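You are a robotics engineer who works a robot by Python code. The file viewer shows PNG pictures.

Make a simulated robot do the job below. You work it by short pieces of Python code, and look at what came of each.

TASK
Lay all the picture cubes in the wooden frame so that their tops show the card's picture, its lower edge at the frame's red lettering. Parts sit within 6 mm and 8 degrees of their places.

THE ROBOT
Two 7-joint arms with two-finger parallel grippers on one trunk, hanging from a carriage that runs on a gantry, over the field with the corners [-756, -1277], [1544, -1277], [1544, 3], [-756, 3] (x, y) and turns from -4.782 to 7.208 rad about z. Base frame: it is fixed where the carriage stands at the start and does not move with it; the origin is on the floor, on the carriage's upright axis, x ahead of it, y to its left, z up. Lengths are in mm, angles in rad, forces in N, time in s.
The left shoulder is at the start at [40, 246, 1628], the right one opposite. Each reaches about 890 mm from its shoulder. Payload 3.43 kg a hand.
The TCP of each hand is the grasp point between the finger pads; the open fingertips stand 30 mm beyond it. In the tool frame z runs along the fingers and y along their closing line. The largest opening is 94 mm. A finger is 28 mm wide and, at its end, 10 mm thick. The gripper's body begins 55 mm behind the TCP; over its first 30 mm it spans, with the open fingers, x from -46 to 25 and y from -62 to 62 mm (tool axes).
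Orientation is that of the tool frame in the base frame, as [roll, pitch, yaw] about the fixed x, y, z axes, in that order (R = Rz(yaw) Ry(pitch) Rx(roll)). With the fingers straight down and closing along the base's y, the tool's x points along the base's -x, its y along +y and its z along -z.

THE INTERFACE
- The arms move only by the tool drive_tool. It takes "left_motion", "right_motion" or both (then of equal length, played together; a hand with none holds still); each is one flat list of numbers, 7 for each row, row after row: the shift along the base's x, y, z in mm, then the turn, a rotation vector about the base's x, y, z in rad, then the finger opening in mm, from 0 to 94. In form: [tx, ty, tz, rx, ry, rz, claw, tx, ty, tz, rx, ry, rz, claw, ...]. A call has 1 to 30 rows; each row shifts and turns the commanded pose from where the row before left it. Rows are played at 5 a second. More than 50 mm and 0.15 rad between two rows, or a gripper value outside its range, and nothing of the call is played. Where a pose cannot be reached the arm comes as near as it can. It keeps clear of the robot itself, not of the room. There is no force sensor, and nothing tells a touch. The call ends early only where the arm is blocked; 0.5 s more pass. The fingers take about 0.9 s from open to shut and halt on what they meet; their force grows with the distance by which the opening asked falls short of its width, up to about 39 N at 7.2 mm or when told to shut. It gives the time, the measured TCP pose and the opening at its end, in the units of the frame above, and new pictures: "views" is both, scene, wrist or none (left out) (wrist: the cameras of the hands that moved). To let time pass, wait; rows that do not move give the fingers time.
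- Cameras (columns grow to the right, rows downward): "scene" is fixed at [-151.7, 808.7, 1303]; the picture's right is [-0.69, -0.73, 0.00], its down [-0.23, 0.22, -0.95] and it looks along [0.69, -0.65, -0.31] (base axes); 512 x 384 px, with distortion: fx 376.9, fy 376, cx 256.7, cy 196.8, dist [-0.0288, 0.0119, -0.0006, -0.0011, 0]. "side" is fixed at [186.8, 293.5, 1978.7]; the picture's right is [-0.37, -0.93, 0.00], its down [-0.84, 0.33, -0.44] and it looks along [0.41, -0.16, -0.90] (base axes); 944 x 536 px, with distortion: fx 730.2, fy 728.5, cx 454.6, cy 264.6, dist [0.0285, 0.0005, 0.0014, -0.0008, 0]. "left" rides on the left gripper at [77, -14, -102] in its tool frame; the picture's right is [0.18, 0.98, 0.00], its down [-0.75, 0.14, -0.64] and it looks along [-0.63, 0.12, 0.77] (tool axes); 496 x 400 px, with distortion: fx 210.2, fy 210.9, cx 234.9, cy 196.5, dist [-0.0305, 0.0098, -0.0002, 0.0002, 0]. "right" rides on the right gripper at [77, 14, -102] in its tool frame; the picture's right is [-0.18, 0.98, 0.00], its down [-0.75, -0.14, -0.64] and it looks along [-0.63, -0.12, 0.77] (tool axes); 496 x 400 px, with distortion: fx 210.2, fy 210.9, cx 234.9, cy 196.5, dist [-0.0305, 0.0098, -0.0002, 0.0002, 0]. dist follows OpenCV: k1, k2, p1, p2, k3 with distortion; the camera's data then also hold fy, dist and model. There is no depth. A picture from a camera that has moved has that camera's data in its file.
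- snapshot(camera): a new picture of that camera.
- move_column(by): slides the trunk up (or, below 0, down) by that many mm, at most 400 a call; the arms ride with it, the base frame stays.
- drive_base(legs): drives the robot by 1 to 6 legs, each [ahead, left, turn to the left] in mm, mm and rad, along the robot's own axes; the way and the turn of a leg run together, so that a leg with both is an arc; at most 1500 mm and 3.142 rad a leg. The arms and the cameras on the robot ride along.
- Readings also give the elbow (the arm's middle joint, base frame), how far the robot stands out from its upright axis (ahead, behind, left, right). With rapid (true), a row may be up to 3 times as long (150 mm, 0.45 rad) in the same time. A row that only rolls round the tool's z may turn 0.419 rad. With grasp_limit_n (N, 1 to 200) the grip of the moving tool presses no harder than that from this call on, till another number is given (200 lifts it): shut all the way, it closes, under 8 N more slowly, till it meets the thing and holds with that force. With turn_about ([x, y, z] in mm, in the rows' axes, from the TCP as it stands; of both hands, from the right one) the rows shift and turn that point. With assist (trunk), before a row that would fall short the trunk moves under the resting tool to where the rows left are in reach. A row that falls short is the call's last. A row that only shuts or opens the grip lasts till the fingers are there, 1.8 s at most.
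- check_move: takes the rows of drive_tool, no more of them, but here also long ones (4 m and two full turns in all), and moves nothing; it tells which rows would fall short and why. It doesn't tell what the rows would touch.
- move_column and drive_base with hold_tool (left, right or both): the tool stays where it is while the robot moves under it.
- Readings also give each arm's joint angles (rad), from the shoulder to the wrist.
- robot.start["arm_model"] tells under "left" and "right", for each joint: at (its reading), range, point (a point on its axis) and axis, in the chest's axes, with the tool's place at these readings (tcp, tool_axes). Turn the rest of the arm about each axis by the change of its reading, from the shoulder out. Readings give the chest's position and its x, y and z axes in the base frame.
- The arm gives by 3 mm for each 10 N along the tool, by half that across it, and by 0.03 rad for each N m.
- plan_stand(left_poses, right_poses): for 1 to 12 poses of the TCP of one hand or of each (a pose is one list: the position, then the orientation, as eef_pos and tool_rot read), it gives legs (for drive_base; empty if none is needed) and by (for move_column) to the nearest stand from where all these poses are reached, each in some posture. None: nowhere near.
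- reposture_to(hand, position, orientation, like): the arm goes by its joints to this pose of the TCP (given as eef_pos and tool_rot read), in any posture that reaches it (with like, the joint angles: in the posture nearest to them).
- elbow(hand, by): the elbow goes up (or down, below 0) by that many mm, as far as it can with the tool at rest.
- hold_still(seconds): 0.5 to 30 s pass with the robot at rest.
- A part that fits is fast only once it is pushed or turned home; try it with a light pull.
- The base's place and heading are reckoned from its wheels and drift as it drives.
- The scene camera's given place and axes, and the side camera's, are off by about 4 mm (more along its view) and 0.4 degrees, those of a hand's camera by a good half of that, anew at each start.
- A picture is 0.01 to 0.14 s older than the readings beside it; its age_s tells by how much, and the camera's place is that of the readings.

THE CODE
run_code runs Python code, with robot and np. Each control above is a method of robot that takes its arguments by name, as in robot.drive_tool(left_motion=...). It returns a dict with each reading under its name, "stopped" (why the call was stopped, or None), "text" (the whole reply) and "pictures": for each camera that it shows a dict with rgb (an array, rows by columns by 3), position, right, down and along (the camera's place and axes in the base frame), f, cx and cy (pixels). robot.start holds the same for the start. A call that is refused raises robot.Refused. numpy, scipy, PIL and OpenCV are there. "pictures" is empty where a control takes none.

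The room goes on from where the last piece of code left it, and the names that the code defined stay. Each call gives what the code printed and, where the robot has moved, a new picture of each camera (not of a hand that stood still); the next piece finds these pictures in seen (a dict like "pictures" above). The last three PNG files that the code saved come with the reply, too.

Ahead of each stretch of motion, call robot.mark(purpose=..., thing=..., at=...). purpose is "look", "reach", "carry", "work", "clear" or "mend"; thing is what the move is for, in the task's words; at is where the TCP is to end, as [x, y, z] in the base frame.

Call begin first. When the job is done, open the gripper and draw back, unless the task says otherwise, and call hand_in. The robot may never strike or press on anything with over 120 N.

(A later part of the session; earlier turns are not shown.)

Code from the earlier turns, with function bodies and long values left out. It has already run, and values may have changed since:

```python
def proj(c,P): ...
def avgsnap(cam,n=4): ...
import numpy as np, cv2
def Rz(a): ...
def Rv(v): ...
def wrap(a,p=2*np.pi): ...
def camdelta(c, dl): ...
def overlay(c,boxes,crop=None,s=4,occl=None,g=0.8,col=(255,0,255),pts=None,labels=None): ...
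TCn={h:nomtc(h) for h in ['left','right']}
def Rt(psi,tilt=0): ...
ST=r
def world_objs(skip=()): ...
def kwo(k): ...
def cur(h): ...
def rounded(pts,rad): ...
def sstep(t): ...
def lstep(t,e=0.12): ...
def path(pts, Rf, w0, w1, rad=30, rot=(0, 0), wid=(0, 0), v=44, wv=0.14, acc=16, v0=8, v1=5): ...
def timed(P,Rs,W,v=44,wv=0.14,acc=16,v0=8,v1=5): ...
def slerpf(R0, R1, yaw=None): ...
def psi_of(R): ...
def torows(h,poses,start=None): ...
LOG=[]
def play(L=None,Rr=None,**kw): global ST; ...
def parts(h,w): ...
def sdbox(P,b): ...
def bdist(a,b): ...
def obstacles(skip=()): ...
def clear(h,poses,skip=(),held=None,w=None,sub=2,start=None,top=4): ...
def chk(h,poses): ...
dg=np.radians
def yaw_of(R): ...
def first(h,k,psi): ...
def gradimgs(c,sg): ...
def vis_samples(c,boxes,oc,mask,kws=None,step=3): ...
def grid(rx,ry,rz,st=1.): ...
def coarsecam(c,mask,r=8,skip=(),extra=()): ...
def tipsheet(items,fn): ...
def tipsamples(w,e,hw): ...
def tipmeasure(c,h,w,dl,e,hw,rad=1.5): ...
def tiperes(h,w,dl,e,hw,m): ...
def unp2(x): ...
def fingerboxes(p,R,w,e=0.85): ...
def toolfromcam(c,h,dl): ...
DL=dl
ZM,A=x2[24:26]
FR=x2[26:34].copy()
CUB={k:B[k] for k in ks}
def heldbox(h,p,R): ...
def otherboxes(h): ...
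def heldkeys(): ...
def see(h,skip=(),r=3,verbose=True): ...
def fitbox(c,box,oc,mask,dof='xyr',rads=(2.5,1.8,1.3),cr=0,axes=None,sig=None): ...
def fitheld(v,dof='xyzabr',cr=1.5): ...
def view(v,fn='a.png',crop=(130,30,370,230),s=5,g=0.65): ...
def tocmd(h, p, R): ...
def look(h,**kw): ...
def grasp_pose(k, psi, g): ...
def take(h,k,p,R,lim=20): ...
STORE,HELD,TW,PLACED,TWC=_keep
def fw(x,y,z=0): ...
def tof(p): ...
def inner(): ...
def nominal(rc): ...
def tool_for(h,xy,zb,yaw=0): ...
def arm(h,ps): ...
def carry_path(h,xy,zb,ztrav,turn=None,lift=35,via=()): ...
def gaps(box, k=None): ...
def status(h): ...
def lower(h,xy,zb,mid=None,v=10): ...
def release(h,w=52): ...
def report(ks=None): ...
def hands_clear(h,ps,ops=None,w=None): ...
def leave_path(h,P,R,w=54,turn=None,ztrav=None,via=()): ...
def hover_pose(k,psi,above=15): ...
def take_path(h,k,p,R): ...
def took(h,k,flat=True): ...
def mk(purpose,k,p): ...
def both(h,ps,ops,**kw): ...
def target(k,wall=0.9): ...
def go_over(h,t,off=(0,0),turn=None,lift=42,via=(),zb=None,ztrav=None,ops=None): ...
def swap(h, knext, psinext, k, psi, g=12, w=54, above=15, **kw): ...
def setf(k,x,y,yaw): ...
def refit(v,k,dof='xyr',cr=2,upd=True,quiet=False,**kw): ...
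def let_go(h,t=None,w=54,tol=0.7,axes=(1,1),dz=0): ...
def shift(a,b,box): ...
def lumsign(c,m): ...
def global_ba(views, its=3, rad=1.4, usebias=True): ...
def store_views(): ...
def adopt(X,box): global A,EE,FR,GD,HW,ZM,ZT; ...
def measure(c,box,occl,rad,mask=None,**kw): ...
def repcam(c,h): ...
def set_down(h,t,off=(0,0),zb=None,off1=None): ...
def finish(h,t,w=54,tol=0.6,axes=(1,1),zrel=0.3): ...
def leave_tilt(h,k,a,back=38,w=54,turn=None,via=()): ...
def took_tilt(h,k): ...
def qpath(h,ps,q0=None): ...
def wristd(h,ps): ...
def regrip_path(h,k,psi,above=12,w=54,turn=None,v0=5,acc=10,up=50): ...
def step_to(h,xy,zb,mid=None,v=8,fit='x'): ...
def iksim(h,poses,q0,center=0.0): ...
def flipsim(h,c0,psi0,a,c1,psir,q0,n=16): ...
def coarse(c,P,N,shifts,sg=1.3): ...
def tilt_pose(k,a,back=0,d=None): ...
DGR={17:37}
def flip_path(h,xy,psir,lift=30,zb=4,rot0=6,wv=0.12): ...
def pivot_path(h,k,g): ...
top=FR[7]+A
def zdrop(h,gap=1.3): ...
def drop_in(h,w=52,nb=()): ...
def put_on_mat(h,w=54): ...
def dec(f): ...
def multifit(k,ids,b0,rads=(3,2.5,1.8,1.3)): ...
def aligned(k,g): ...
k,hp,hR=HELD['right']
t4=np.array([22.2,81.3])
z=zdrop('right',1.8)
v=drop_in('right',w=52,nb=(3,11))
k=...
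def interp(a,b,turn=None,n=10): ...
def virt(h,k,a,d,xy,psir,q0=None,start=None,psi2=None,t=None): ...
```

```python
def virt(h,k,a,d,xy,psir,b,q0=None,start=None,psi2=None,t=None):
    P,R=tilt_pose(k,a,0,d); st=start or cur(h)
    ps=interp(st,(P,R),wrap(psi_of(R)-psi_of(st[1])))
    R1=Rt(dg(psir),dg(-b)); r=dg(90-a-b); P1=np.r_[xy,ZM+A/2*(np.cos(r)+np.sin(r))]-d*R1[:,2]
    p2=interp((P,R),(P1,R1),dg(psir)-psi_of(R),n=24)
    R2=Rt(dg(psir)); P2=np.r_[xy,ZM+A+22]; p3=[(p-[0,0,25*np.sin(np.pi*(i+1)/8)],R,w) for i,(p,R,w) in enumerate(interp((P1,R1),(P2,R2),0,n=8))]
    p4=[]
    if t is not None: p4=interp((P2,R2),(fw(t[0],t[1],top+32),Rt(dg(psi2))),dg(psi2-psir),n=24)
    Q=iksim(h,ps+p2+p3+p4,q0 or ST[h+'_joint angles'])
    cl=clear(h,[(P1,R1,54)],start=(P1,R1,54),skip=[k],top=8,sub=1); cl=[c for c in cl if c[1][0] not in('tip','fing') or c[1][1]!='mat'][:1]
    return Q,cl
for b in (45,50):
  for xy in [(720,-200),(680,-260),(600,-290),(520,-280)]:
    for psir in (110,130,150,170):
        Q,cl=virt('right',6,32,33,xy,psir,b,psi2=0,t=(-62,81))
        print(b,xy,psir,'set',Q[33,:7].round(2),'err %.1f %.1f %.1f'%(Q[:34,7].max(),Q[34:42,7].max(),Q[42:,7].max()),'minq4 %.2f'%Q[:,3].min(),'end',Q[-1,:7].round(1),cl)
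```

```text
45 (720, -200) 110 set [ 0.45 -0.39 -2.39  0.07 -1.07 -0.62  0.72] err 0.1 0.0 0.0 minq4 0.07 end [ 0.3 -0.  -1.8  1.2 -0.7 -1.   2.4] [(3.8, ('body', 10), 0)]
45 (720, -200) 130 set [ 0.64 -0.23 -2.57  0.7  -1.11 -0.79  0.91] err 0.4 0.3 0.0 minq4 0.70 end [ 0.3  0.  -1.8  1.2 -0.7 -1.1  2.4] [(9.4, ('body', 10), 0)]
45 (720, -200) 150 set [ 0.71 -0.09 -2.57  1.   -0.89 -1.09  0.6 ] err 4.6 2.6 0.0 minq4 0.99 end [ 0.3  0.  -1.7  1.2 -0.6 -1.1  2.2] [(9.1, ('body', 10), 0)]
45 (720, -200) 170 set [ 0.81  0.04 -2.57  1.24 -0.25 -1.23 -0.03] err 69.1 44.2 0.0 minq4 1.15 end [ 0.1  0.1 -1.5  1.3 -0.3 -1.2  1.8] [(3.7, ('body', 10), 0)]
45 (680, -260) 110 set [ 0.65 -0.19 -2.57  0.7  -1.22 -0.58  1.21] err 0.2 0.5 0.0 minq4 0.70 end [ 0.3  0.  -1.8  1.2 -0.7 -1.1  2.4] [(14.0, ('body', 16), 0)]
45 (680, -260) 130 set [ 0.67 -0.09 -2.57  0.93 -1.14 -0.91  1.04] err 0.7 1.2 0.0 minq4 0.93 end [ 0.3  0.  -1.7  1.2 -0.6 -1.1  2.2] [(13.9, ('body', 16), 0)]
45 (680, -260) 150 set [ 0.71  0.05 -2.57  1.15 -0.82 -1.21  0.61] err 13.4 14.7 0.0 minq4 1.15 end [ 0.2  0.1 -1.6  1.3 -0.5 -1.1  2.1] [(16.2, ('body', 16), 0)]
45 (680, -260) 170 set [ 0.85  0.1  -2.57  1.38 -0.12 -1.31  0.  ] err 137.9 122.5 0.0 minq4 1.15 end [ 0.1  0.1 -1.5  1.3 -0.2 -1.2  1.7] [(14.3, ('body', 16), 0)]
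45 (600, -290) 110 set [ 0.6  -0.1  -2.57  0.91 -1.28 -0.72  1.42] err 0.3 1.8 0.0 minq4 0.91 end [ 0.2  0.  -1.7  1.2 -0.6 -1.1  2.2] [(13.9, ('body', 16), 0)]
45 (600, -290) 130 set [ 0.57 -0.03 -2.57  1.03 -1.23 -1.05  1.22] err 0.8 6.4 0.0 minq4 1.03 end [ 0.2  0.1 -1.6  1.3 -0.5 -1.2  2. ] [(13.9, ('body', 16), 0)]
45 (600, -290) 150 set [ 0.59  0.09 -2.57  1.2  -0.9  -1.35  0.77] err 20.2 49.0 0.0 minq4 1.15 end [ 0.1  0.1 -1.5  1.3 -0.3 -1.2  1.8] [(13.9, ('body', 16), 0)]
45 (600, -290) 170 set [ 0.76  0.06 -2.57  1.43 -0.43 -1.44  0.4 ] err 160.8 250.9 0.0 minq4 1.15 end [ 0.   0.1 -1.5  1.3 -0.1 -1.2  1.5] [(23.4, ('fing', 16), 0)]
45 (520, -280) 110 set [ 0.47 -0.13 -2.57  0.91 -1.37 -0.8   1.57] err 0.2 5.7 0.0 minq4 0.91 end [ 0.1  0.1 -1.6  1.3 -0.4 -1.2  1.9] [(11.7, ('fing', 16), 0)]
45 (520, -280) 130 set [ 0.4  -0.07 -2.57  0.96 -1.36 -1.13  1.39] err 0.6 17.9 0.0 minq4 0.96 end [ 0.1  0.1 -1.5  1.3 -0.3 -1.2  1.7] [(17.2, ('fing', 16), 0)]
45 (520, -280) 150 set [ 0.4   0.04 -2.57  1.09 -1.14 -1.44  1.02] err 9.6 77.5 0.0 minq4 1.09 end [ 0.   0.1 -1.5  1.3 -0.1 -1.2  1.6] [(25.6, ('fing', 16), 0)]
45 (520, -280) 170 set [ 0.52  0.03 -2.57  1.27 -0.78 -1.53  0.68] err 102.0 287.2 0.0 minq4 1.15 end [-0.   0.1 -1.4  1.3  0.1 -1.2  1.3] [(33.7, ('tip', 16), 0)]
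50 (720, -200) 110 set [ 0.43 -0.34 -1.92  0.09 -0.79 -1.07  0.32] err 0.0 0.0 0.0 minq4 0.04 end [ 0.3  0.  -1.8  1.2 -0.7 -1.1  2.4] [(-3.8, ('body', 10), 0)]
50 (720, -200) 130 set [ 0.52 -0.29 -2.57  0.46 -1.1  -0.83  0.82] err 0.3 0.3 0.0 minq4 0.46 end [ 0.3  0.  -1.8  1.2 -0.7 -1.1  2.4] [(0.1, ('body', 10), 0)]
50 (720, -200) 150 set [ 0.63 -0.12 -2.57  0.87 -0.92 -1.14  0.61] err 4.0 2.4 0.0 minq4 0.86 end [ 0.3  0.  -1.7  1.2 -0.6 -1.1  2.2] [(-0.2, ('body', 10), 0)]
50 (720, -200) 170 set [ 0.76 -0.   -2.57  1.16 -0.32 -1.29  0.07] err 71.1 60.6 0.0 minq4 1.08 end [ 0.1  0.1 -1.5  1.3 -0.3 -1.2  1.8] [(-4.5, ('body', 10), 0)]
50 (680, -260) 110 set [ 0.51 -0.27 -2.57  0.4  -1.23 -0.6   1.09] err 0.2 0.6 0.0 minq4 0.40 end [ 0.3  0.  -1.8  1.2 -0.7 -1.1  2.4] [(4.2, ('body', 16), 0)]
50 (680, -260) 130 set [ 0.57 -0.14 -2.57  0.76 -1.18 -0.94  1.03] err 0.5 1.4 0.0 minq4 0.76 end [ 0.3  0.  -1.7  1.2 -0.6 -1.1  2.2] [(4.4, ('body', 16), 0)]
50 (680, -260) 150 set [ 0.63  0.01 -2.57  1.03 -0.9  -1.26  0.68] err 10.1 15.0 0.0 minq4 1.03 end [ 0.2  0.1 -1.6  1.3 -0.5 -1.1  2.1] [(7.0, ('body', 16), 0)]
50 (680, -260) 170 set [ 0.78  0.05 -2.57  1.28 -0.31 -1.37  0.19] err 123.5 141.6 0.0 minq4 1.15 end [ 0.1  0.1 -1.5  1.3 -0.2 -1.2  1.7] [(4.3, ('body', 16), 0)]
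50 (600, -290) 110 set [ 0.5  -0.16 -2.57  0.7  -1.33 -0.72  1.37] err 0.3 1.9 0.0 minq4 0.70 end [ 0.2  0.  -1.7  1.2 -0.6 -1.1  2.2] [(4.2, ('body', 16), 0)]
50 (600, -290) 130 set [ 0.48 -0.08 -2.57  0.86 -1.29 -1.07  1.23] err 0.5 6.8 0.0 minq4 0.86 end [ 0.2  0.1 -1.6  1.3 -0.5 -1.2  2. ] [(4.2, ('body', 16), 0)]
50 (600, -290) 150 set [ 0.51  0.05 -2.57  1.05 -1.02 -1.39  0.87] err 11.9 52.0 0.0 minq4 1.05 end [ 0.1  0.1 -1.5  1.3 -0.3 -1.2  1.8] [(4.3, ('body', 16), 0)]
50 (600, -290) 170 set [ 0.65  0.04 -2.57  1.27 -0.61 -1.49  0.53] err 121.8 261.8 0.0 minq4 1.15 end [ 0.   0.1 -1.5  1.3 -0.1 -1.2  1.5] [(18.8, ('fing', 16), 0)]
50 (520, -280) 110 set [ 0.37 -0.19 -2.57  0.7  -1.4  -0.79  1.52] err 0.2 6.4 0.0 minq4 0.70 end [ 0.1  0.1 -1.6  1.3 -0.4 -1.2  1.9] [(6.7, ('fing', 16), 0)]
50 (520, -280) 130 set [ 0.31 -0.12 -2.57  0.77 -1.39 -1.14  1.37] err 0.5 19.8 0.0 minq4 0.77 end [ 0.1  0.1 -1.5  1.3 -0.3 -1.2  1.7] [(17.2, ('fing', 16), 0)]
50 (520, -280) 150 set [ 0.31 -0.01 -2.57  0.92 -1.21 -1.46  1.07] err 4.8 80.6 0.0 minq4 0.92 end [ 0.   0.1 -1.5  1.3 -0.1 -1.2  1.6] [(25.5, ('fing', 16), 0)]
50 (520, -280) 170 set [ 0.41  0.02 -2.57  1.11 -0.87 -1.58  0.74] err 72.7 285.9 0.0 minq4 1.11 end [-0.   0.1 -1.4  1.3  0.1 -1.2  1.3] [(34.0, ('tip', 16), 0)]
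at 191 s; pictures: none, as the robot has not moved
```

```python
for t,c,r in LOG:
    for h in c:
        p,R,w=c[h]
        if R[2,2]>-0.9: print(t,h,p.round(),'psi %.0f tilt %.0f'%(np.degrees(psi_of(R)),np.degrees(np.arccos(-R[2,2]))*np.sign(-R[2,0])),w,np.round(r[h+'_joint angles'],2),'cz',r['chest position'][2],(np.array(r[h+'_eef_pos'])-p).round(1))
for b in (42,45):
  for xy in [(690,-240),(660,-260),(630,-270),(640,-290)]:
    for psir in (100,110,120):
        Q,cl=virt('right',6,33,35,xy,psir,b,psi2=0,t=(-62,81))
        print(b,xy,psir,'set',Q[33,:7].round(2),'err %.1f %.1f %.1f'%(Q[:34,7].max(),Q[34:42,7].max(),Q[42:,7].max()),'minq4 %.2f'%Q[:,3].min(),cl)
for a,d in ((32,33),(33,35),(34,36),(35,37)):
    P,R=tilt_pose(6,a,0,d); print(a,d,clear('right',[(P,R,54)],start=(P,R,54),skip=[6],top=3))
```

```text
82.5 left [521. 200. 925.] psi -2 tilt 45 54.0 [-0.04  0.56 -1.92  1.21  1.23 -0.51  1.11] cz 1628.9 [ 2.7  1.4 -0.1]
83.7 left [521. 200. 925.] psi -2 tilt 45 54.0 [-0.04  0.56 -1.92  1.21  1.23 -0.51  1.11] cz 1629.6 [ 2.9  1.3 -0.1]
84.5 left [521. 200. 925.] psi -2 tilt 45 54.0 [-0.04  0.56 -1.92  1.22  1.23 -0.51  1.11] cz 1629.7 [2.6 1.5 0. ]
85.3 left [521. 200. 925.] psi -2 tilt 45 54.0 [-0.04  0.56 -1.92  1.22  1.23 -0.51  1.11] cz 1629.7 [2.6 1.5 0. ]
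88.3 left [547. 198. 898.] psi -2 tilt 45 0.0 [-0.02  0.51 -1.88  1.1   1.13 -0.49  1.18] cz 1629.3 [ 3.5 -1.5 -0.1]
91.8 left [580. 146. 898.] psi -10 tilt -45 0.0 [ 0.46 -0.04 -0.77  0.09 -1.18 -0.92  1.27] cz 1629.7 [ 1.5 -4.3  4.2]
92.8 left [580. 146. 898.] psi -10 tilt -45 58 [ 0.46 -0.03 -0.78  0.11 -1.18 -0.91  1.27] cz 1629.5 [ 0.3 -0.1 -0.7]
107.8 left [451. 194. 918.] psi 6 tilt 50 54.0 [-0.47  0.35 -1.32  0.97  1.23 -0.06  1.  ] cz 1628.3 [ 0.2 -0.3  0.3]
111.3 left [451. 194. 918.] psi 6 tilt 50 54.0 [-0.47  0.35 -1.32  0.97  1.23 -0.06  0.99] cz 1627.9 [ 0.6 -0.1  0.6]
112.5 left [451. 194. 918.] psi 6 tilt 50 54.0 [-0.47  0.35 -1.32  0.97  1.23 -0.06  0.99] cz 1627.9 [0.5 0.  0.6]
113.4 left [451. 194. 918.] psi 6 tilt 50 54.0 [-0.47  0.35 -1.32  0.97  1.23 -0.07  0.99] cz 1627.7 [-0.5  0.2  0.2]
114.2 left [451. 194. 918.] psi 6 tilt 50 54.0 [-0.47  0.35 -1.32  0.97  1.23 -0.07  0.99] cz 1627.7 [-0.7  0.1  0.2]
116.6 left [477. 196. 896.] psi 6 tilt 50 0.0 [-0.42  0.3  -1.28  0.87  1.16 -0.04  1.03] cz 1627.9 [ 1.9  0.1 -1.2]
116.6 right [ 521. -255.  924.] psi 3 tilt 48 48.0 [-0.29  0.56 -1.48  1.2   1.1  -0.19  0.93] cz 1627.9 [-2.9 -1.8 -0.4]
121.2 left [521. 185. 904.] psi -70 tilt -40 0.0 [ 0.08  0.24 -1.11  1.02 -1.1  -1.48  0.91] cz 1628.0 [2.2 0.1 1.2]
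121.2 right [ 521. -255.  924.] psi 3 tilt 48 48.0 [-0.29  0.56 -1.48  1.2   1.1  -0.19  0.93] cz 1628.0 [-3.2 -1.4 -0.3]
122.2 left [521. 185. 900.] psi -70 tilt -40 54 [ 0.1   0.24 -1.14  1.   -1.08 -1.46  0.9 ] cz 1628.0 [ 1.3 -0.8 -0.6]
122.2 right [ 521. -255.  924.] psi 3 tilt 48 48.0 [-0.29  0.56 -1.48  1.2   1.1  -0.19  0.93] cz 1628.0 [-3.1 -1.6 -0.3]
124.5 right [ 521. -255.  924.] psi 3 tilt 48 48.0 [-0.29  0.56 -1.48  1.2   1.1  -0.2   0.93] cz 1627.6 [-3.2 -1.6 -0.3]
125.8 right [ 521. -255.  924.] psi 3 tilt 48 48.0 [-0.29  0.56 -1.48  1.2   1.1  -0.2   0.93] cz 1627.6 [-3.1 -1.5 -0.3]
128.5 right [ 521. -255.  924.] psi 3 tilt 48 48.0 [-0.29  0.56 -1.48  1.2   1.1  -0.2   0.93] cz 1627.8 [-3.1 -1.4 -0.3]
129.2 right [ 521. -255.  924.] psi 3 tilt 48 48.0 [-0.29  0.56 -1.48  1.2   1.1  -0.2   0.93] cz 1627.8 [-3.1 -1.6 -0.3]
130.7 right [ 521. -255.  924.] psi 3 tilt 48 48.0 [-0.29  0.56 -1.48  1.2   1.1  -0.2   0.93] cz 1627.8 [-3.1 -1.5 -0.3]
131.5 right [ 521. -255.  924.] psi 3 tilt 48 48.0 [-0.29  0.56 -1.48  1.2   1.1  -0.19  0.93] cz 1627.8 [-3.1 -1.6 -0.3]
134.5 right [ 542. -255.  903.] psi 3 tilt 48 0.0 [-0.26  0.51 -1.45  1.1   1.04 -0.17  0.98] cz 1627.8 [-1.7 -2.4  0.4]
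139.8 right [ 513. -255.  909.] psi 110 tilt -42 0.0 [ 0.26  0.32 -1.79  1.18 -0.92 -1.52  0.69] cz 1627.9 [-3.7 -2.4 -0.9]
140.7 right [ 513. -255.  907.] psi 110 tilt -42 54 [ 0.26  0.31 -1.8   1.17 -0.92 -1.51  0.69] cz 1627.9 [-1.6 -2.  -0.2]
42 (690, -240) 100 set [ 0.67 -0.23 -2.54  0.6  -1.21 -0.41  1.24] err 0.0 0.3 0.0 minq4 0.60 [(23.1, ('body', 10), 0)]
42 (690, -240) 110 set [ 0.69 -0.2  -2.57  0.74 -1.19 -0.54  1.21] err 0.3 0.4 0.0 minq4 0.74 [(24.5, ('body', 16), 0)]
42 (690, -240) 120 set [ 0.7  -0.16 -2.57  0.86 -1.17 -0.7   1.13] err 0.5 0.5 0.0 minq4 0.86 [(20.9, ('body', 16), 0)]
42 (660, -260) 100 set [ 0.69 -0.16 -2.53  0.77 -1.23 -0.48  1.34] err 0.0 0.5 0.0 minq4 0.77 [(20.8, ('body', 16), 0)]
42 (660, -260) 110 set [ 0.69 -0.14 -2.57  0.87 -1.21 -0.61  1.3 ] err 0.4 0.6 0.0 minq4 0.87 [(20.8, ('body', 16), 0)]
42 (660, -260) 120 set [ 0.69 -0.11 -2.57  0.96 -1.19 -0.77  1.21] err 0.5 0.9 0.0 minq4 0.96 [(20.8, ('body', 16), 0)]
42 (630, -270) 100 set [ 0.68 -0.12 -2.52  0.87 -1.25 -0.54  1.42] err 0.0 0.8 0.0 minq4 0.87 [(20.8, ('body', 16), 0)]
42 (630, -270) 110 set [ 0.67 -0.12 -2.57  0.94 -1.23 -0.66  1.37] err 0.4 1.0 0.0 minq4 0.94 [(20.8, ('body', 16), 0)]
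42 (630, -270) 120 set [ 0.66 -0.08 -2.57  1.01 -1.22 -0.82  1.28] err 0.6 1.5 0.0 minq4 1.01 [(20.8, ('body', 16), 0)]
42 (640, -290) 100 set [ 0.71 -0.09 -2.54  0.9  -1.22 -0.53  1.41] err 0.0 0.7 0.0 minq4 0.90 [(20.8, ('body', 16), 0)]
42 (640, -290) 110 set [ 0.7  -0.07 -2.57  0.98 -1.2  -0.67  1.34] err 0.4 0.9 0.0 minq4 0.98 [(20.8, ('body', 16), 0)]
42 (640, -290) 120 set [ 0.69 -0.04 -2.57  1.04 -1.18 -0.83  1.24] err 0.6 1.5 0.0 minq4 1.04 [(20.8, ('body', 16), 0)]
45 (690, -240) 100 set [ 0.57 -0.3  -2.57  0.37 -1.23 -0.39  1.14] err 0.0 0.3 0.0 minq4 0.37 [(17.4, ('body', 10), 0)]
45 (690, -240) 110 set [ 0.62 -0.24 -2.57  0.6  -1.22 -0.55  1.16] err 0.3 0.4 0.0 minq4 0.60 [(19.5, ('body', 16), 0)]
45 (690, -240) 120 set [ 0.64 -0.19 -2.57  0.75 -1.2  -0.71  1.11] err 0.4 0.5 0.0 minq4 0.75 [(15.1, ('body', 16), 0)]
45 (660, -260) 100 set [ 0.62 -0.21 -2.54  0.63 -1.26 -0.47  1.3 ] err 0.0 0.5 0.0 minq4 0.63 [(15.1, ('body', 16), 0)]
45 (660, -260) 110 set [ 0.64 -0.18 -2.57  0.75 -1.24 -0.61  1.27] err 0.3 0.7 0.0 minq4 0.75 [(15.1, ('body', 16), 0)]
45 (660, -260) 120 set [ 0.64 -0.14 -2.57  0.86 -1.22 -0.77  1.2 ] err 0.5 1.0 0.0 minq4 0.86 [(15.1, ('body', 16), 0)]
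45 (630, -270) 100 set [ 0.62 -0.17 -2.53  0.74 -1.28 -0.52  1.39] err 0.0 0.9 0.0 minq4 0.74 [(15.1, ('body', 16), 0)]
45 (630, -270) 110 set [ 0.62 -0.15 -2.57  0.83 -1.27 -0.66  1.35] err 0.4 1.1 0.0 minq4 0.83 [(15.1, ('body', 16), 0)]
45 (630, -270) 120 set [ 0.61 -0.12 -2.57  0.91 -1.26 -0.82  1.28] err 0.5 1.6 0.0 minq4 0.91 [(15.1, ('body', 16), 0)]
45 (640, -290) 100 set [ 0.66 -0.13 -2.55  0.79 -1.25 -0.52  1.39] err 0.0 0.7 0.0 minq4 0.79 [(15.1, ('body', 16), 0)]
45 (640, -290) 110 set [ 0.65 -0.11 -2.57  0.87 -1.24 -0.67  1.34] err 0.4 1.0 0.0 minq4 0.87 [(15.1, ('body', 16), 0)]
45 (640, -290) 120 set [ 0.64 -0.07 -2.57  0.95 -1.22 -0.84  1.25] err 0.5 1.6 0.0 minq4 0.95 [(15.1, ('body', 16), 0)]
32 33 [(13.7, ('cam', 12), 0), (13.7, ('cam', 18), 0), (14.8, ('tip', 'mat'), 0)]
33 35 [(12.7, ('cam', 12), 0), (12.7, ('cam', 18), 0), (13.9, ('cam', 3), 0)]
34 36 [(10.8, ('cam', 12), 0), (10.8, ('cam', 18), 0), (12.1, ('cam', 3), 0)]
35 37 [(8.9, ('cam', 12), 0), (8.9, ('cam', 18), 0), (10.4, ('cam', 3), 0)]
at 191 s; pictures: none, as the robot has not moved
```

```python
def seg(c0,psi0,t0,c1,psi1,t1,d,ph=0,n=24,lift=30):
    out=[]
    for u in np.linspace(0,1,n+1)[1:]:
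        a=np.clip((u-max(ph,0))/(1-abs(ph)),0,1); b=np.clip((u-max(-ph,0))/(1-abs(ph)),0,1)   # ph>0: lean first, turn later
        R=Rt(dg(psi0+(psi1-psi0)*a),dg(t0+(t1-t0)*b)); c=c0+(c1-c0)*u+[0,0,lift*np.sin(np.pi*u)**.5]
        out.append((c-d*R[:,2],R,54))
    return out
P,R=tilt_pose(6,32,0,34); ps0=interp(cur('right'),(P,R),wrap(psi_of(R)-psi_of(cur('right')[1])))
for ph in (-.5,-.25,0,.25,.5):
  for xy,psir in [((660,-260),110),((630,-275),105),((690,-250),120)]:
    c1=np.r_[xy,ZM+24]
    ps=seg(CUB[6][0],-3.5,32,c1,psir,-45,34,ph)
    Q=iksim('right',ps0+ps,ST['right_joint angles'])
    print(ph,xy,psir,Q[-1].round(2),'minq4 %.2f max|q5| %.2f minq2 %.2f'%(Q[:,3].min(),np.abs(Q[:,4]).max(),Q[:,1].min()))
```

```text
-0.5 (660, -260) 110 [ 0.63 -0.18 -2.55  0.75 -1.25 -0.62  1.26  0.  ] minq4 0.75 max|q5| 1.25 minq2 -0.18
-0.5 (630, -275) 105 [ 0.62 -0.13 -2.5   0.8  -1.28 -0.64  1.35  0.  ] minq4 0.80 max|q5| 1.28 minq2 -0.13
-0.5 (690, -250) 120 [ 0.66 -0.17 -2.57  0.78 -1.19 -0.73  1.12  0.02] minq4 0.78 max|q5| 1.19 minq2 -0.17
-0.25 (660, -260) 110 [ 0.64 -0.18 -2.57  0.75 -1.24 -0.61  1.27  0.22] minq4 0.75 max|q5| 1.24 minq2 -0.18
-0.25 (630, -275) 105 [ 0.63 -0.15 -2.57  0.81 -1.27 -0.58  1.39  0.23] minq4 0.81 max|q5| 1.27 minq2 -0.15
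-0.25 (690, -250) 120 [ 0.66 -0.17 -2.57  0.78 -1.19 -0.72  1.12  0.2 ] minq4 0.78 max|q5| 1.19 minq2 -0.17
0 (660, -260) 110 [ 0.64 -0.18 -2.57  0.75 -1.24 -0.61  1.27  0.17] minq4 0.75 max|q5| 1.25 minq2 -0.18
0 (630, -275) 105 [ 0.63 -0.15 -2.55  0.81 -1.27 -0.6   1.38  0.  ] minq4 0.81 max|q5| 1.28 minq2 -0.15
0 (690, -250) 120 [ 0.66 -0.17 -2.57  0.78 -1.19 -0.72  1.12  0.46] minq4 0.78 max|q5| 1.21 minq2 -0.17
0.25 (660, -260) 110 [ 0.58 -0.05 -2.21  0.76 -1.24 -0.93  1.05  0.  ] minq4 0.03 max|q5| 1.34 minq2 -0.30
0.25 (630, -275) 105 [ 0.56 -0.02 -2.2   0.79 -1.29 -0.91  1.18  0.  ] minq4 0.10 max|q5| 1.39 minq2 -0.27
0.25 (690, -250) 120 [ 0.62 -0.05 -2.29  0.8  -1.16 -0.97  0.92  0.  ] minq4 0.05 max|q5| 1.31 minq2 -0.31
0.5 (660, -260) 110 [ 0.43  0.18 -1.71  0.93 -0.93 -1.39  0.5   0.  ] minq4 0.04 max|q5| 1.26 minq2 -0.13
0.5 (630, -275) 105 [ 0.4   0.18 -1.7   0.92 -1.07 -1.38  0.7   0.  ] minq4 0.03 max|q5| 1.31 minq2 -0.11
0.5 (690, -250) 120 [ 0.62 -0.05 -2.28  0.8  -1.15 -0.98  0.91  0.  ] minq4 0.03 max|q5| 1.28 minq2 -0.28
at 191 s; pictures: none, as the robot has not moved
```

```python
DGR[6]=34
look('right',verbose=False)
ps=leave_tilt('right',6,32,back=36,w=54)
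print(hands_clear('right',ps))
mk('reach',6,tilt_pose(6,32)[0]); play(Rr=ps)
v=look('right'); refit(v,6); view(v,'a.png',crop=(100,30,400,250),s=4)
p,R=tilt_pose(6,32); pt=take_path('right',6,p,R); print(clear('right',pt[:-1],skip=[6]))
```

```text
leave n 8 turn -3 clear [(9.3, ('tip', 3), 0), (10.0, ('tip', 13), 0), (10.8, ('tip', 4), 0), (11.7, ('tip', 11), 0), (13.8, ('tip', 6), 7), (19.3, ('fing', 3), 0)] every row is in reach
(37, 'body', 'wrist', 0)
t=193.5 right n=8 read-cmd [-1.6 -3.5 -0.4] [-0.003  0.004  0.   ] w 54.2 q [ 0.65  0.2  -2.17  1.34  0.05 -1.15  2.17] cz 1628.6
see right: n=513 med=0.20 vis-read [-0.15 -0.92  0.48] [ 0.001  0.    -0.002] tool-cmd [-1.6  -2.77 -1.19] [-0.003  0.    -0.   ]
 cube 6: n=147 med=0.11 moved [ 0.12 -0.14  0.  ] [ 0.   -0.   -0.59] sd [0.15 0.13 0.01] 
 take clear [(4.3, ('tip', 6), 3), (4.3, ('fing', 6), 2), (15.8, ('cam', 12), 3)]
[(15.8, ('cam', 12), 4), (15.8, ('cam', 18), 3), (16.0, ('cam', 3), 3), (16.8, ('tip', 'mat'), 4)]
at 194 s; pictures: scene, right, side, a.png
```

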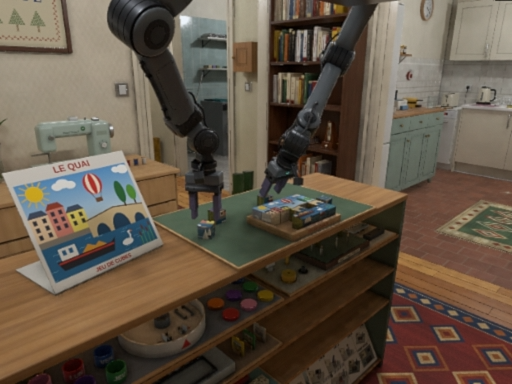

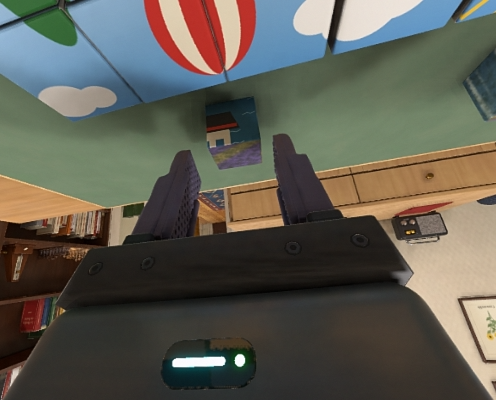

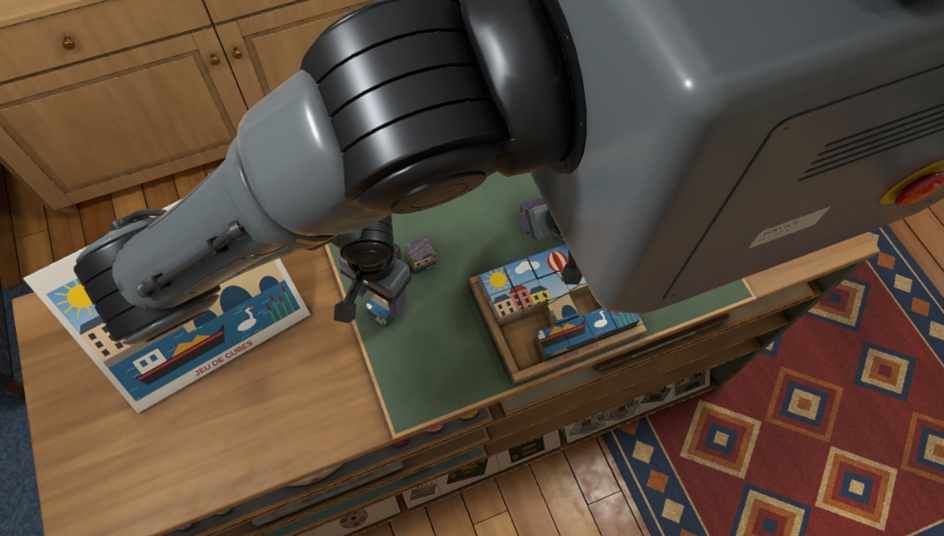

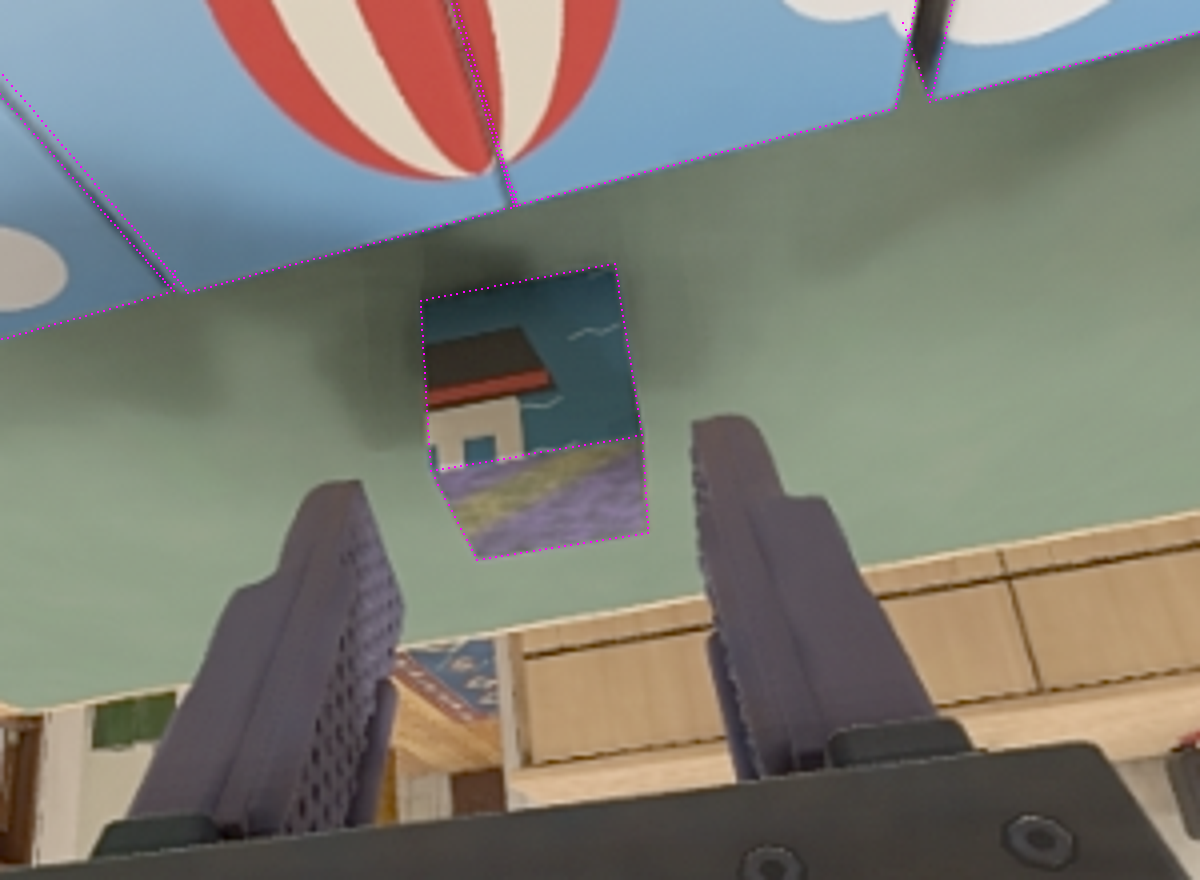

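```python
def fixedcam(n): 
    c=avgsnap(n,4); return camdelta(c,DL[n])
cs=fixedcam('scene'); cd=fixedcam('side')
def handboxes(h): p,R=TW[h]; return [(p+R@c,R,hs) for n,c,hs in parts(h,54) if n in('cam',)]
look('left',verbose=False)
uv=proj(cs,TW['right'][0][None])[0].astype(int)
overlay(cs,handboxes('right'),(uv[0]-30,uv[1]-50,uv[0]+60,uv[1]+35),11,[],g=0.6).save('a.png')
uv=proj(cd,handboxes('left')[0][0][None])[0].astype(int)
overlay(cd,handboxes('left'),(uv[0]-45,uv[1]-50,uv[0]+55,uv[1]+40),9,[],g=0.6).save('b.png')
```

```text
at 194 s; pictures: a.png, b.png
```

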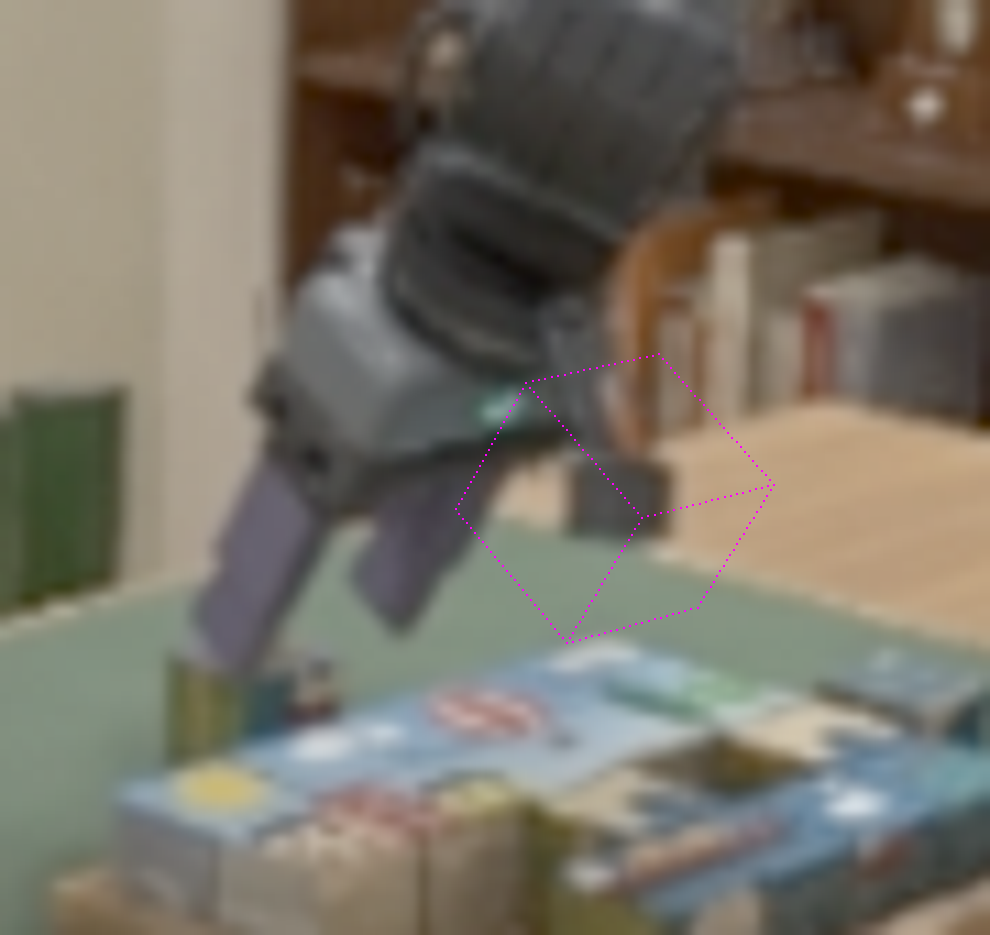

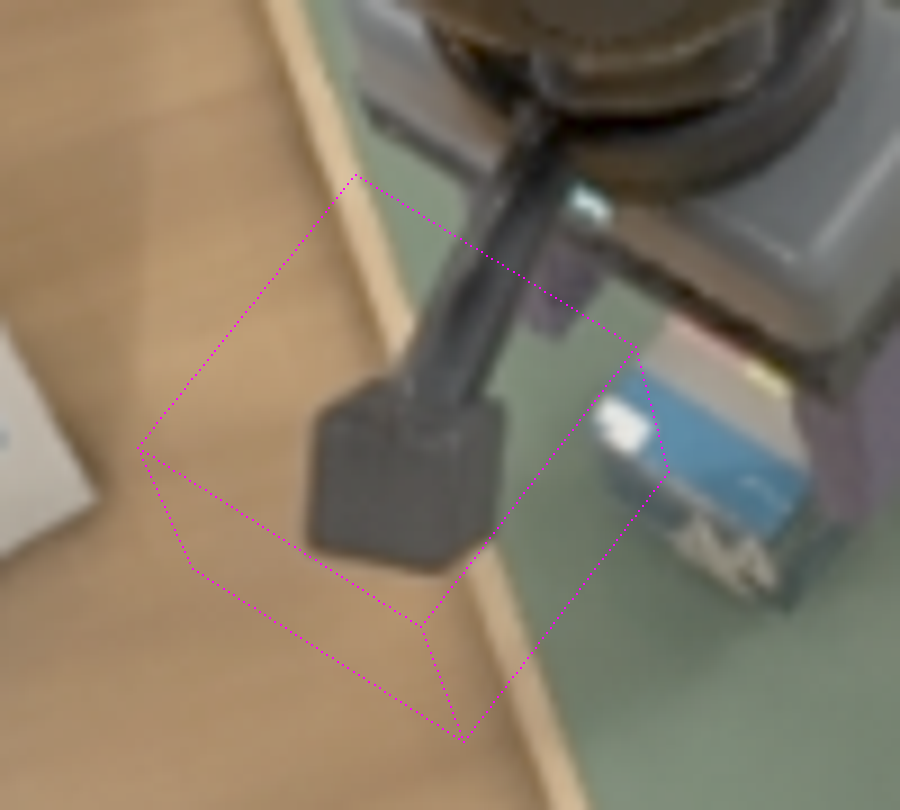

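```python
def cambox(h,p,R,hw=12,L=24,f=0):
    c=TCn[h]; Rc=np.array([c['right'],c['down'],c['along']],float).T; Rc=np.linalg.qr(Rc)[0]*np.sign(np.diag(np.linalg.qr(Rc)[1]))
    return (p+R@(np.array(c['position'])+Rc[:,2]*(f-L/2)),R@Rc,np.array([hw,hw,L/2]))
uv=proj(cs,TW['right'][0][None])[0].astype(int)
overlay(cs,[cambox('right',*TW['right'])],(uv[0]+5,uv[1]-25,uv[0]+45,uv[1]+15),20,[],g=0.6).save('a.png')
uv=proj(cd,handboxes('left')[0][0][None])[0].astype(int)
overlay(cd,[cambox('left',*TW['left'])],(uv[0]-25,uv[1]-25,uv[0]+25,uv[1]+25),16,[],g=0.6).save('b.png')
for a in (32,35,38,40,42):
    b=cambox('right',*tilt_pose(6,a),hw=13,L=28,f=2); print(a,(b[0][2]-np.abs(b[1][2])@b[2]-top).round(1))
```

```text
32 30.4
35 22.9
38 15.3
40 10.1
42 4.9
at 194 s; pictures: a.png, b.png
```

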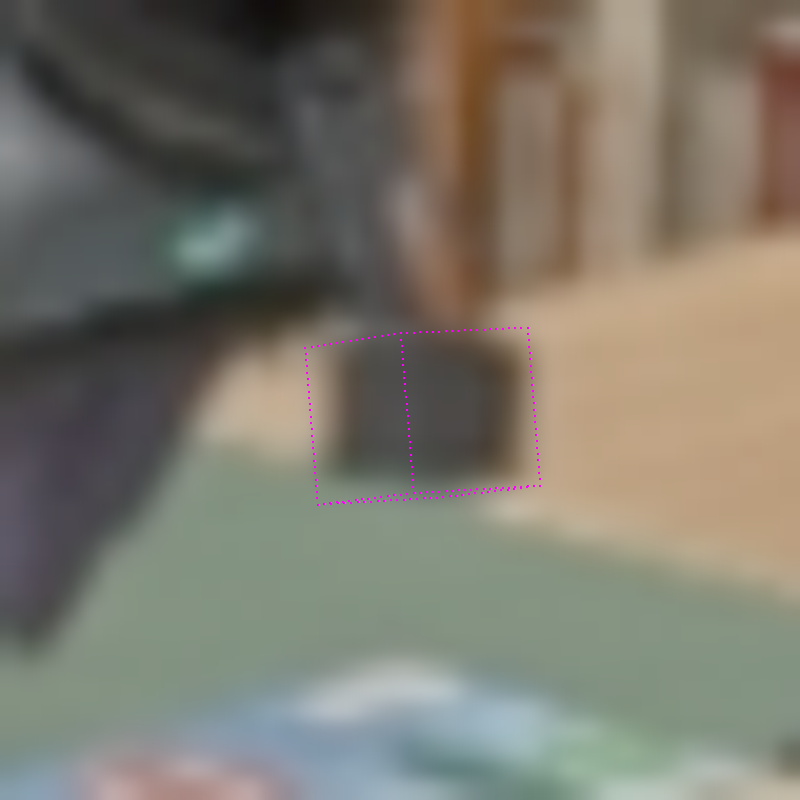

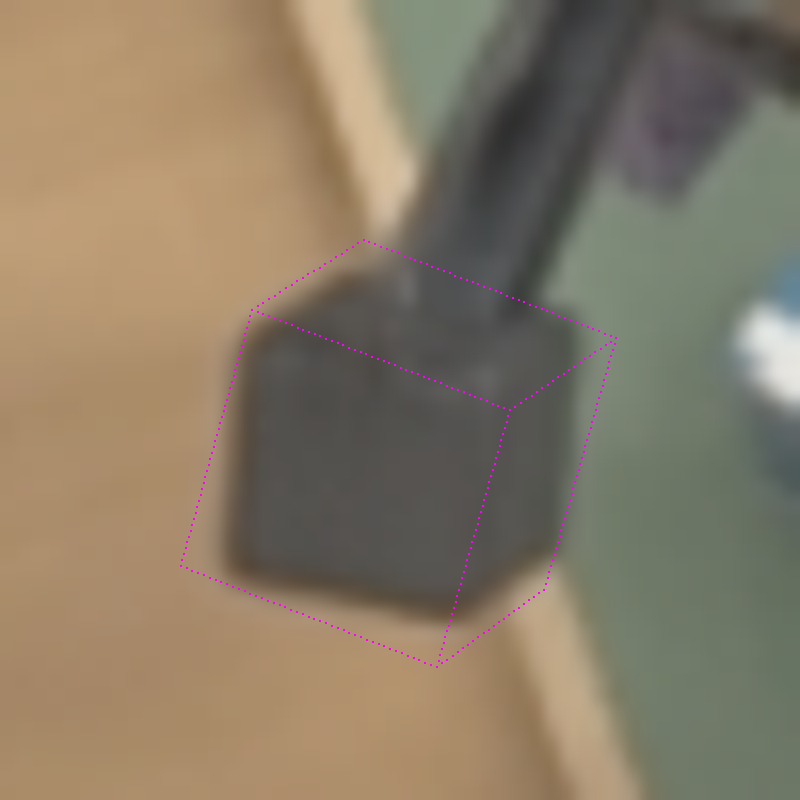

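```python
def camclear(h,ps):
    O=obstacles(heldkeys()); best=(99,)
    for i,(p,R,w) in enumerate(ps):
        b=cambox(h,p,R,13,28,2)
        for k,o in O.items():
            d=bdist(b,o)
            if d<best[0]: best=(round(float(d),1),k,i)
    return best
def flip2(h,xy,psir,b,lift=30,zb=3,ph=-0.35,rot0=8,wv=0.12):
    k,hp,hR=HELD[h]; pw,Rw=TW[h]; c0=pw+Rw@hp; Rc0=Rw@hR; n=Rc0[:,2]
    ax=np.cross(n,[0,0,1]); ax/=np.linalg.norm(ax); full=np.arccos(n[2]); a0=np.arccos(-Rw[2,2])
    ang=min(full,a0+dg(b)); R1=Rv(ax*ang)@Rw; turn=dg(psir)-psi_of(R1)
    Rc1=Rz(turn)@R1@hR; c1=np.r_[xy,ZM+np.abs(Rc1[2]).sum()*A/2+zb]; zt=c0[2]+lift
    pl=rounded([c0,np.r_[c0[:2],zt],np.r_[c1[:2],zt],c1],[(lift*.4,15),(15,lift*.3)])
    s=np.r_[0,np.cumsum(np.linalg.norm(np.diff(pl,axis=0),axis=1))]; u=np.linspace(0,s[-1],301); C=np.stack([np.interp(u,s,pl[:,i]) for i in range(3)],1)
    f=(u-rot0)/(s[-1]-rot0-12); ft=lstep((f-max(ph,0))/(1-abs(ph)),0.25); fl=lstep((f-max(-ph,0))/(1-abs(ph)),0.25)
    Rs=[Rz(turn*x)@Rv(ax*ang*y)@Rw for x,y in zip(ft,fl)]
    cm=[tocmd(h,c-R@hp,R) for c,R in zip(C,Rs)]
    ps=timed(np.array([c[0] for c in cm]),[c[1] for c in cm],np.zeros(len(cm)),v=40,wv=wv,acc=12,v0=8,v1=4)
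    Q=iksim(h,ps,ST[h+'_joint angles'])
    cl=[c for c in clear(h,ps,skip=heldkeys(),held=HELD[h][1:],w=44,top=30) if c[1][0]!='cam'][:4]
    print(' flip',xy,psir,'n',len(ps),'rest %.1f'%np.degrees(full-ang),cl,'cam',camclear(h,ps),chk(h,ps)['text'],'\n  q',Q[-1].round(2),'step',np.abs(np.diff(Q[:,:7],axis=0)).max().round(2),'minq4',Q[:,3].min().round(2),hands_clear(h,ps))
    return ps
look('right',verbose=False)
p,R=tilt_pose(6,39); pt=take_path('right',6,p,R); print(camclear('right',pt),[c for c in clear('right',pt[:-1],skip=[6],top=30) if c[1][0]!='cam'][:3])
assert camclear('right',pt)[0]>11
mk('reach',6,p); play(Rr=pt,grasp_limit_n=20)
v=took_tilt('right',6); view(v,'a.png',crop=(100,30,400,250),s=4)
for xy,psir,ph in [((635,-270),105,-.35),((635,-270),110,-.2),((660,-260),115,-.3)]: flip2('right',xy,psir,44,ph=ph)
```

```text
take clear [(-3.5, ('cam', 12), 3), (-3.4, ('cam', 18), 3), (1.1, ('cam', 3), 3)]
(14.0, 18, 5) [(15.1, ('tip', 'mat'), 4), (22.8, ('fing', 'mat'), 3), (25.2, ('body', 10), 4)]
t=195.7 right n=6 read-cmd [-1.1 -1.5 -0.6] [-0.001  0.001 -0.001] w 39.0 q [ 0.6   0.07 -2.3   1.09  0.18 -1.11  2.2 ] cz 1628.6
see right: n=411 med=0.22 vis-read [-0.89  0.19  0.83] [-0.001  0.001 -0.001] tool-cmd [-1.14 -0.79 -0.94] [-0.003  0.003 -0.002]
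 cube was at [ 0.28 -1.98 33.98] squared by [ 0.06 -0.    0.05]
 flip (635, -270) 105 n 29 rest 7.2 [(11.9, ('held', 'rim1'), 15), (11.9, ('held', 'rim2'), 15), (13.9, ('fing', 10), 10), (16.9, ('tip', 10), 10)] cam (27.9, 18, 0) every row is in reach 
  q [ 0.66 -0.15 -2.56  0.83 -1.26 -0.57  1.38  0.  ] step 0.22 minq4 0.83 (99,)
 flip (635, -270) 110 n 27 rest 7.2 [(14.1, ('held', 'rim1'), 13), (14.1, ('held', 'rim2'), 13), (14.5, ('fing', 10), 10), (15.6, ('tip', 10), 10)] cam (27.6, 12, 0) every row is in reach 
  q [ 0.65 -0.14 -2.57  0.87 -1.26 -0.64  1.35  0.07] step 0.22 minq4 0.87 (99,)
 flip (660, -260) 115 n 29 rest 7.2 [(18.7, ('body', 16), 28), (18.8, ('tip', 'mat'), 28), (19.0, ('fing', 10), 10), (21.5, ('held', 'rim1'), 16)] cam (28.0, 18, 0) every row is in reach 
  q [ 0.66 -0.15 -2.57  0.85 -1.23 -0.68  1.25  0.08] step 0.21 minq4 0.85 (99,)
at 196 s; pictures: scene, right, side, a.png
```

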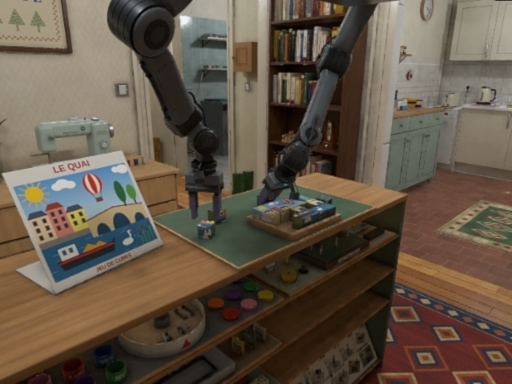

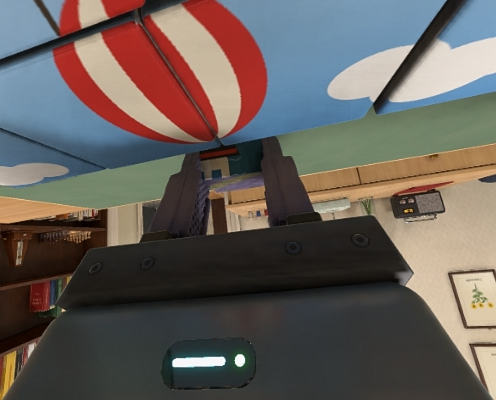

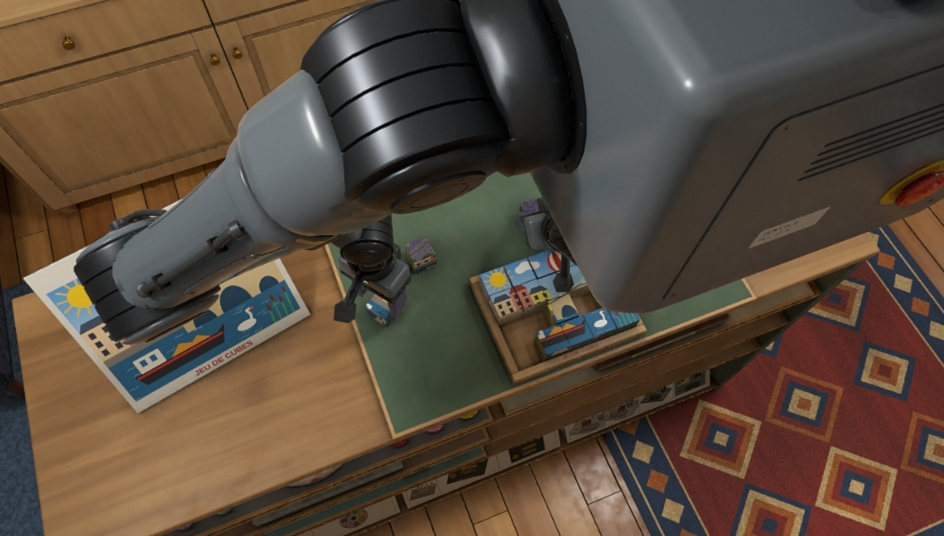

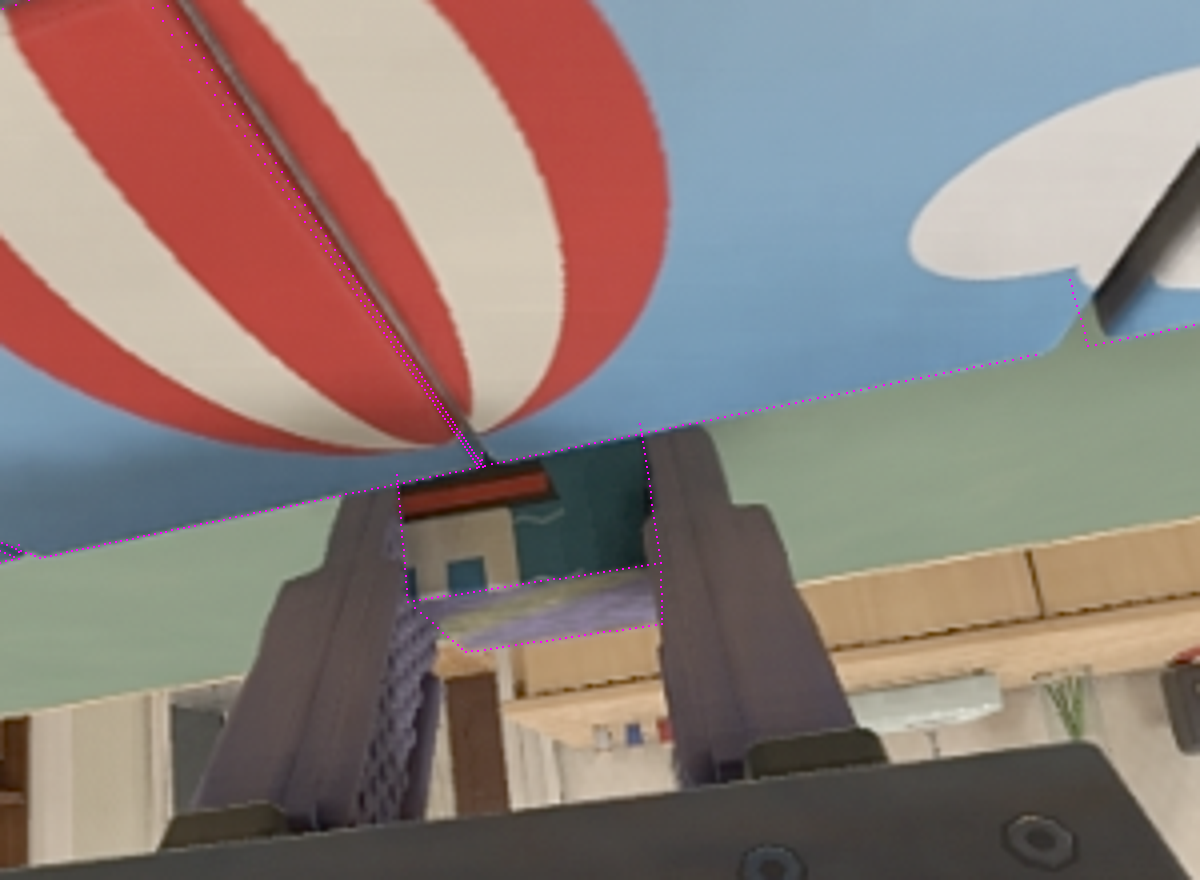

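```python
ps=flip2('right',(655,-268),110,44,ph=-.25,lift=36)
mk('work',6,ps[-1][0]); play(Rr=ps)
v=look('right'); H0=HELD['right']; fitheld(v,'xzb',cr=1.5)
b=heldbox('right',*TW['right']); print('low',b[0][2]-np.abs(b[1][2]).sum()*A/2-ZM,b[1][:,2].round(3))
view(v,'a.png',crop=(100,30,400,250),s=4)
```

```text
flip (655, -268) 110 n 28 rest 7.2 [(18.7, ('body', 16), 27), (18.8, ('tip', 'mat'), 27), (23.1, ('fing', 10), 10), (23.5, ('held', 'rim1'), 14)] cam (27.5, 12, 0) every row is in reach 
  q [ 0.67 -0.15 -2.57  0.83 -1.23 -0.62  1.3   0.07] step 0.21 minq4 0.83 (99,)
t=201.8 right n=28 read-cmd [-2.6 -1.8 -1.8] [-0.001 -0.003  0.005] w 39.0 q [ 0.59  0.01 -2.17  0.84 -1.23 -0.98  1.05] cz 1628.5
numpy/_core/fromnumeric.py:3860: RuntimeWarning: Mean of empty slice.
  return _methods._mean(a, axis=axis, dtype=dtype,
numpy/_core/_methods.py:144: RuntimeWarning: invalid value encountered in scalar divide
  ret = ret.dtype.type(ret / rcount)
see right: n=0 med=nan vis-read [0. 0. 0.] [0. 0. 0.] tool-cmd [-2.57 -1.11 -1.39] [ 0.    -0.003  0.009]
 held 6: n=116 med=0.16 at [ 0.03  0.   34.74] was [ 0.28  0.   33.98] skew [-0.    0.17 -0.  ] sd [0.177 0.315 0.005]
low 1.7822652492782254 [ 0.043 -0.117  0.992]
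at 202 s; pictures: scene, right, side, a.png
```

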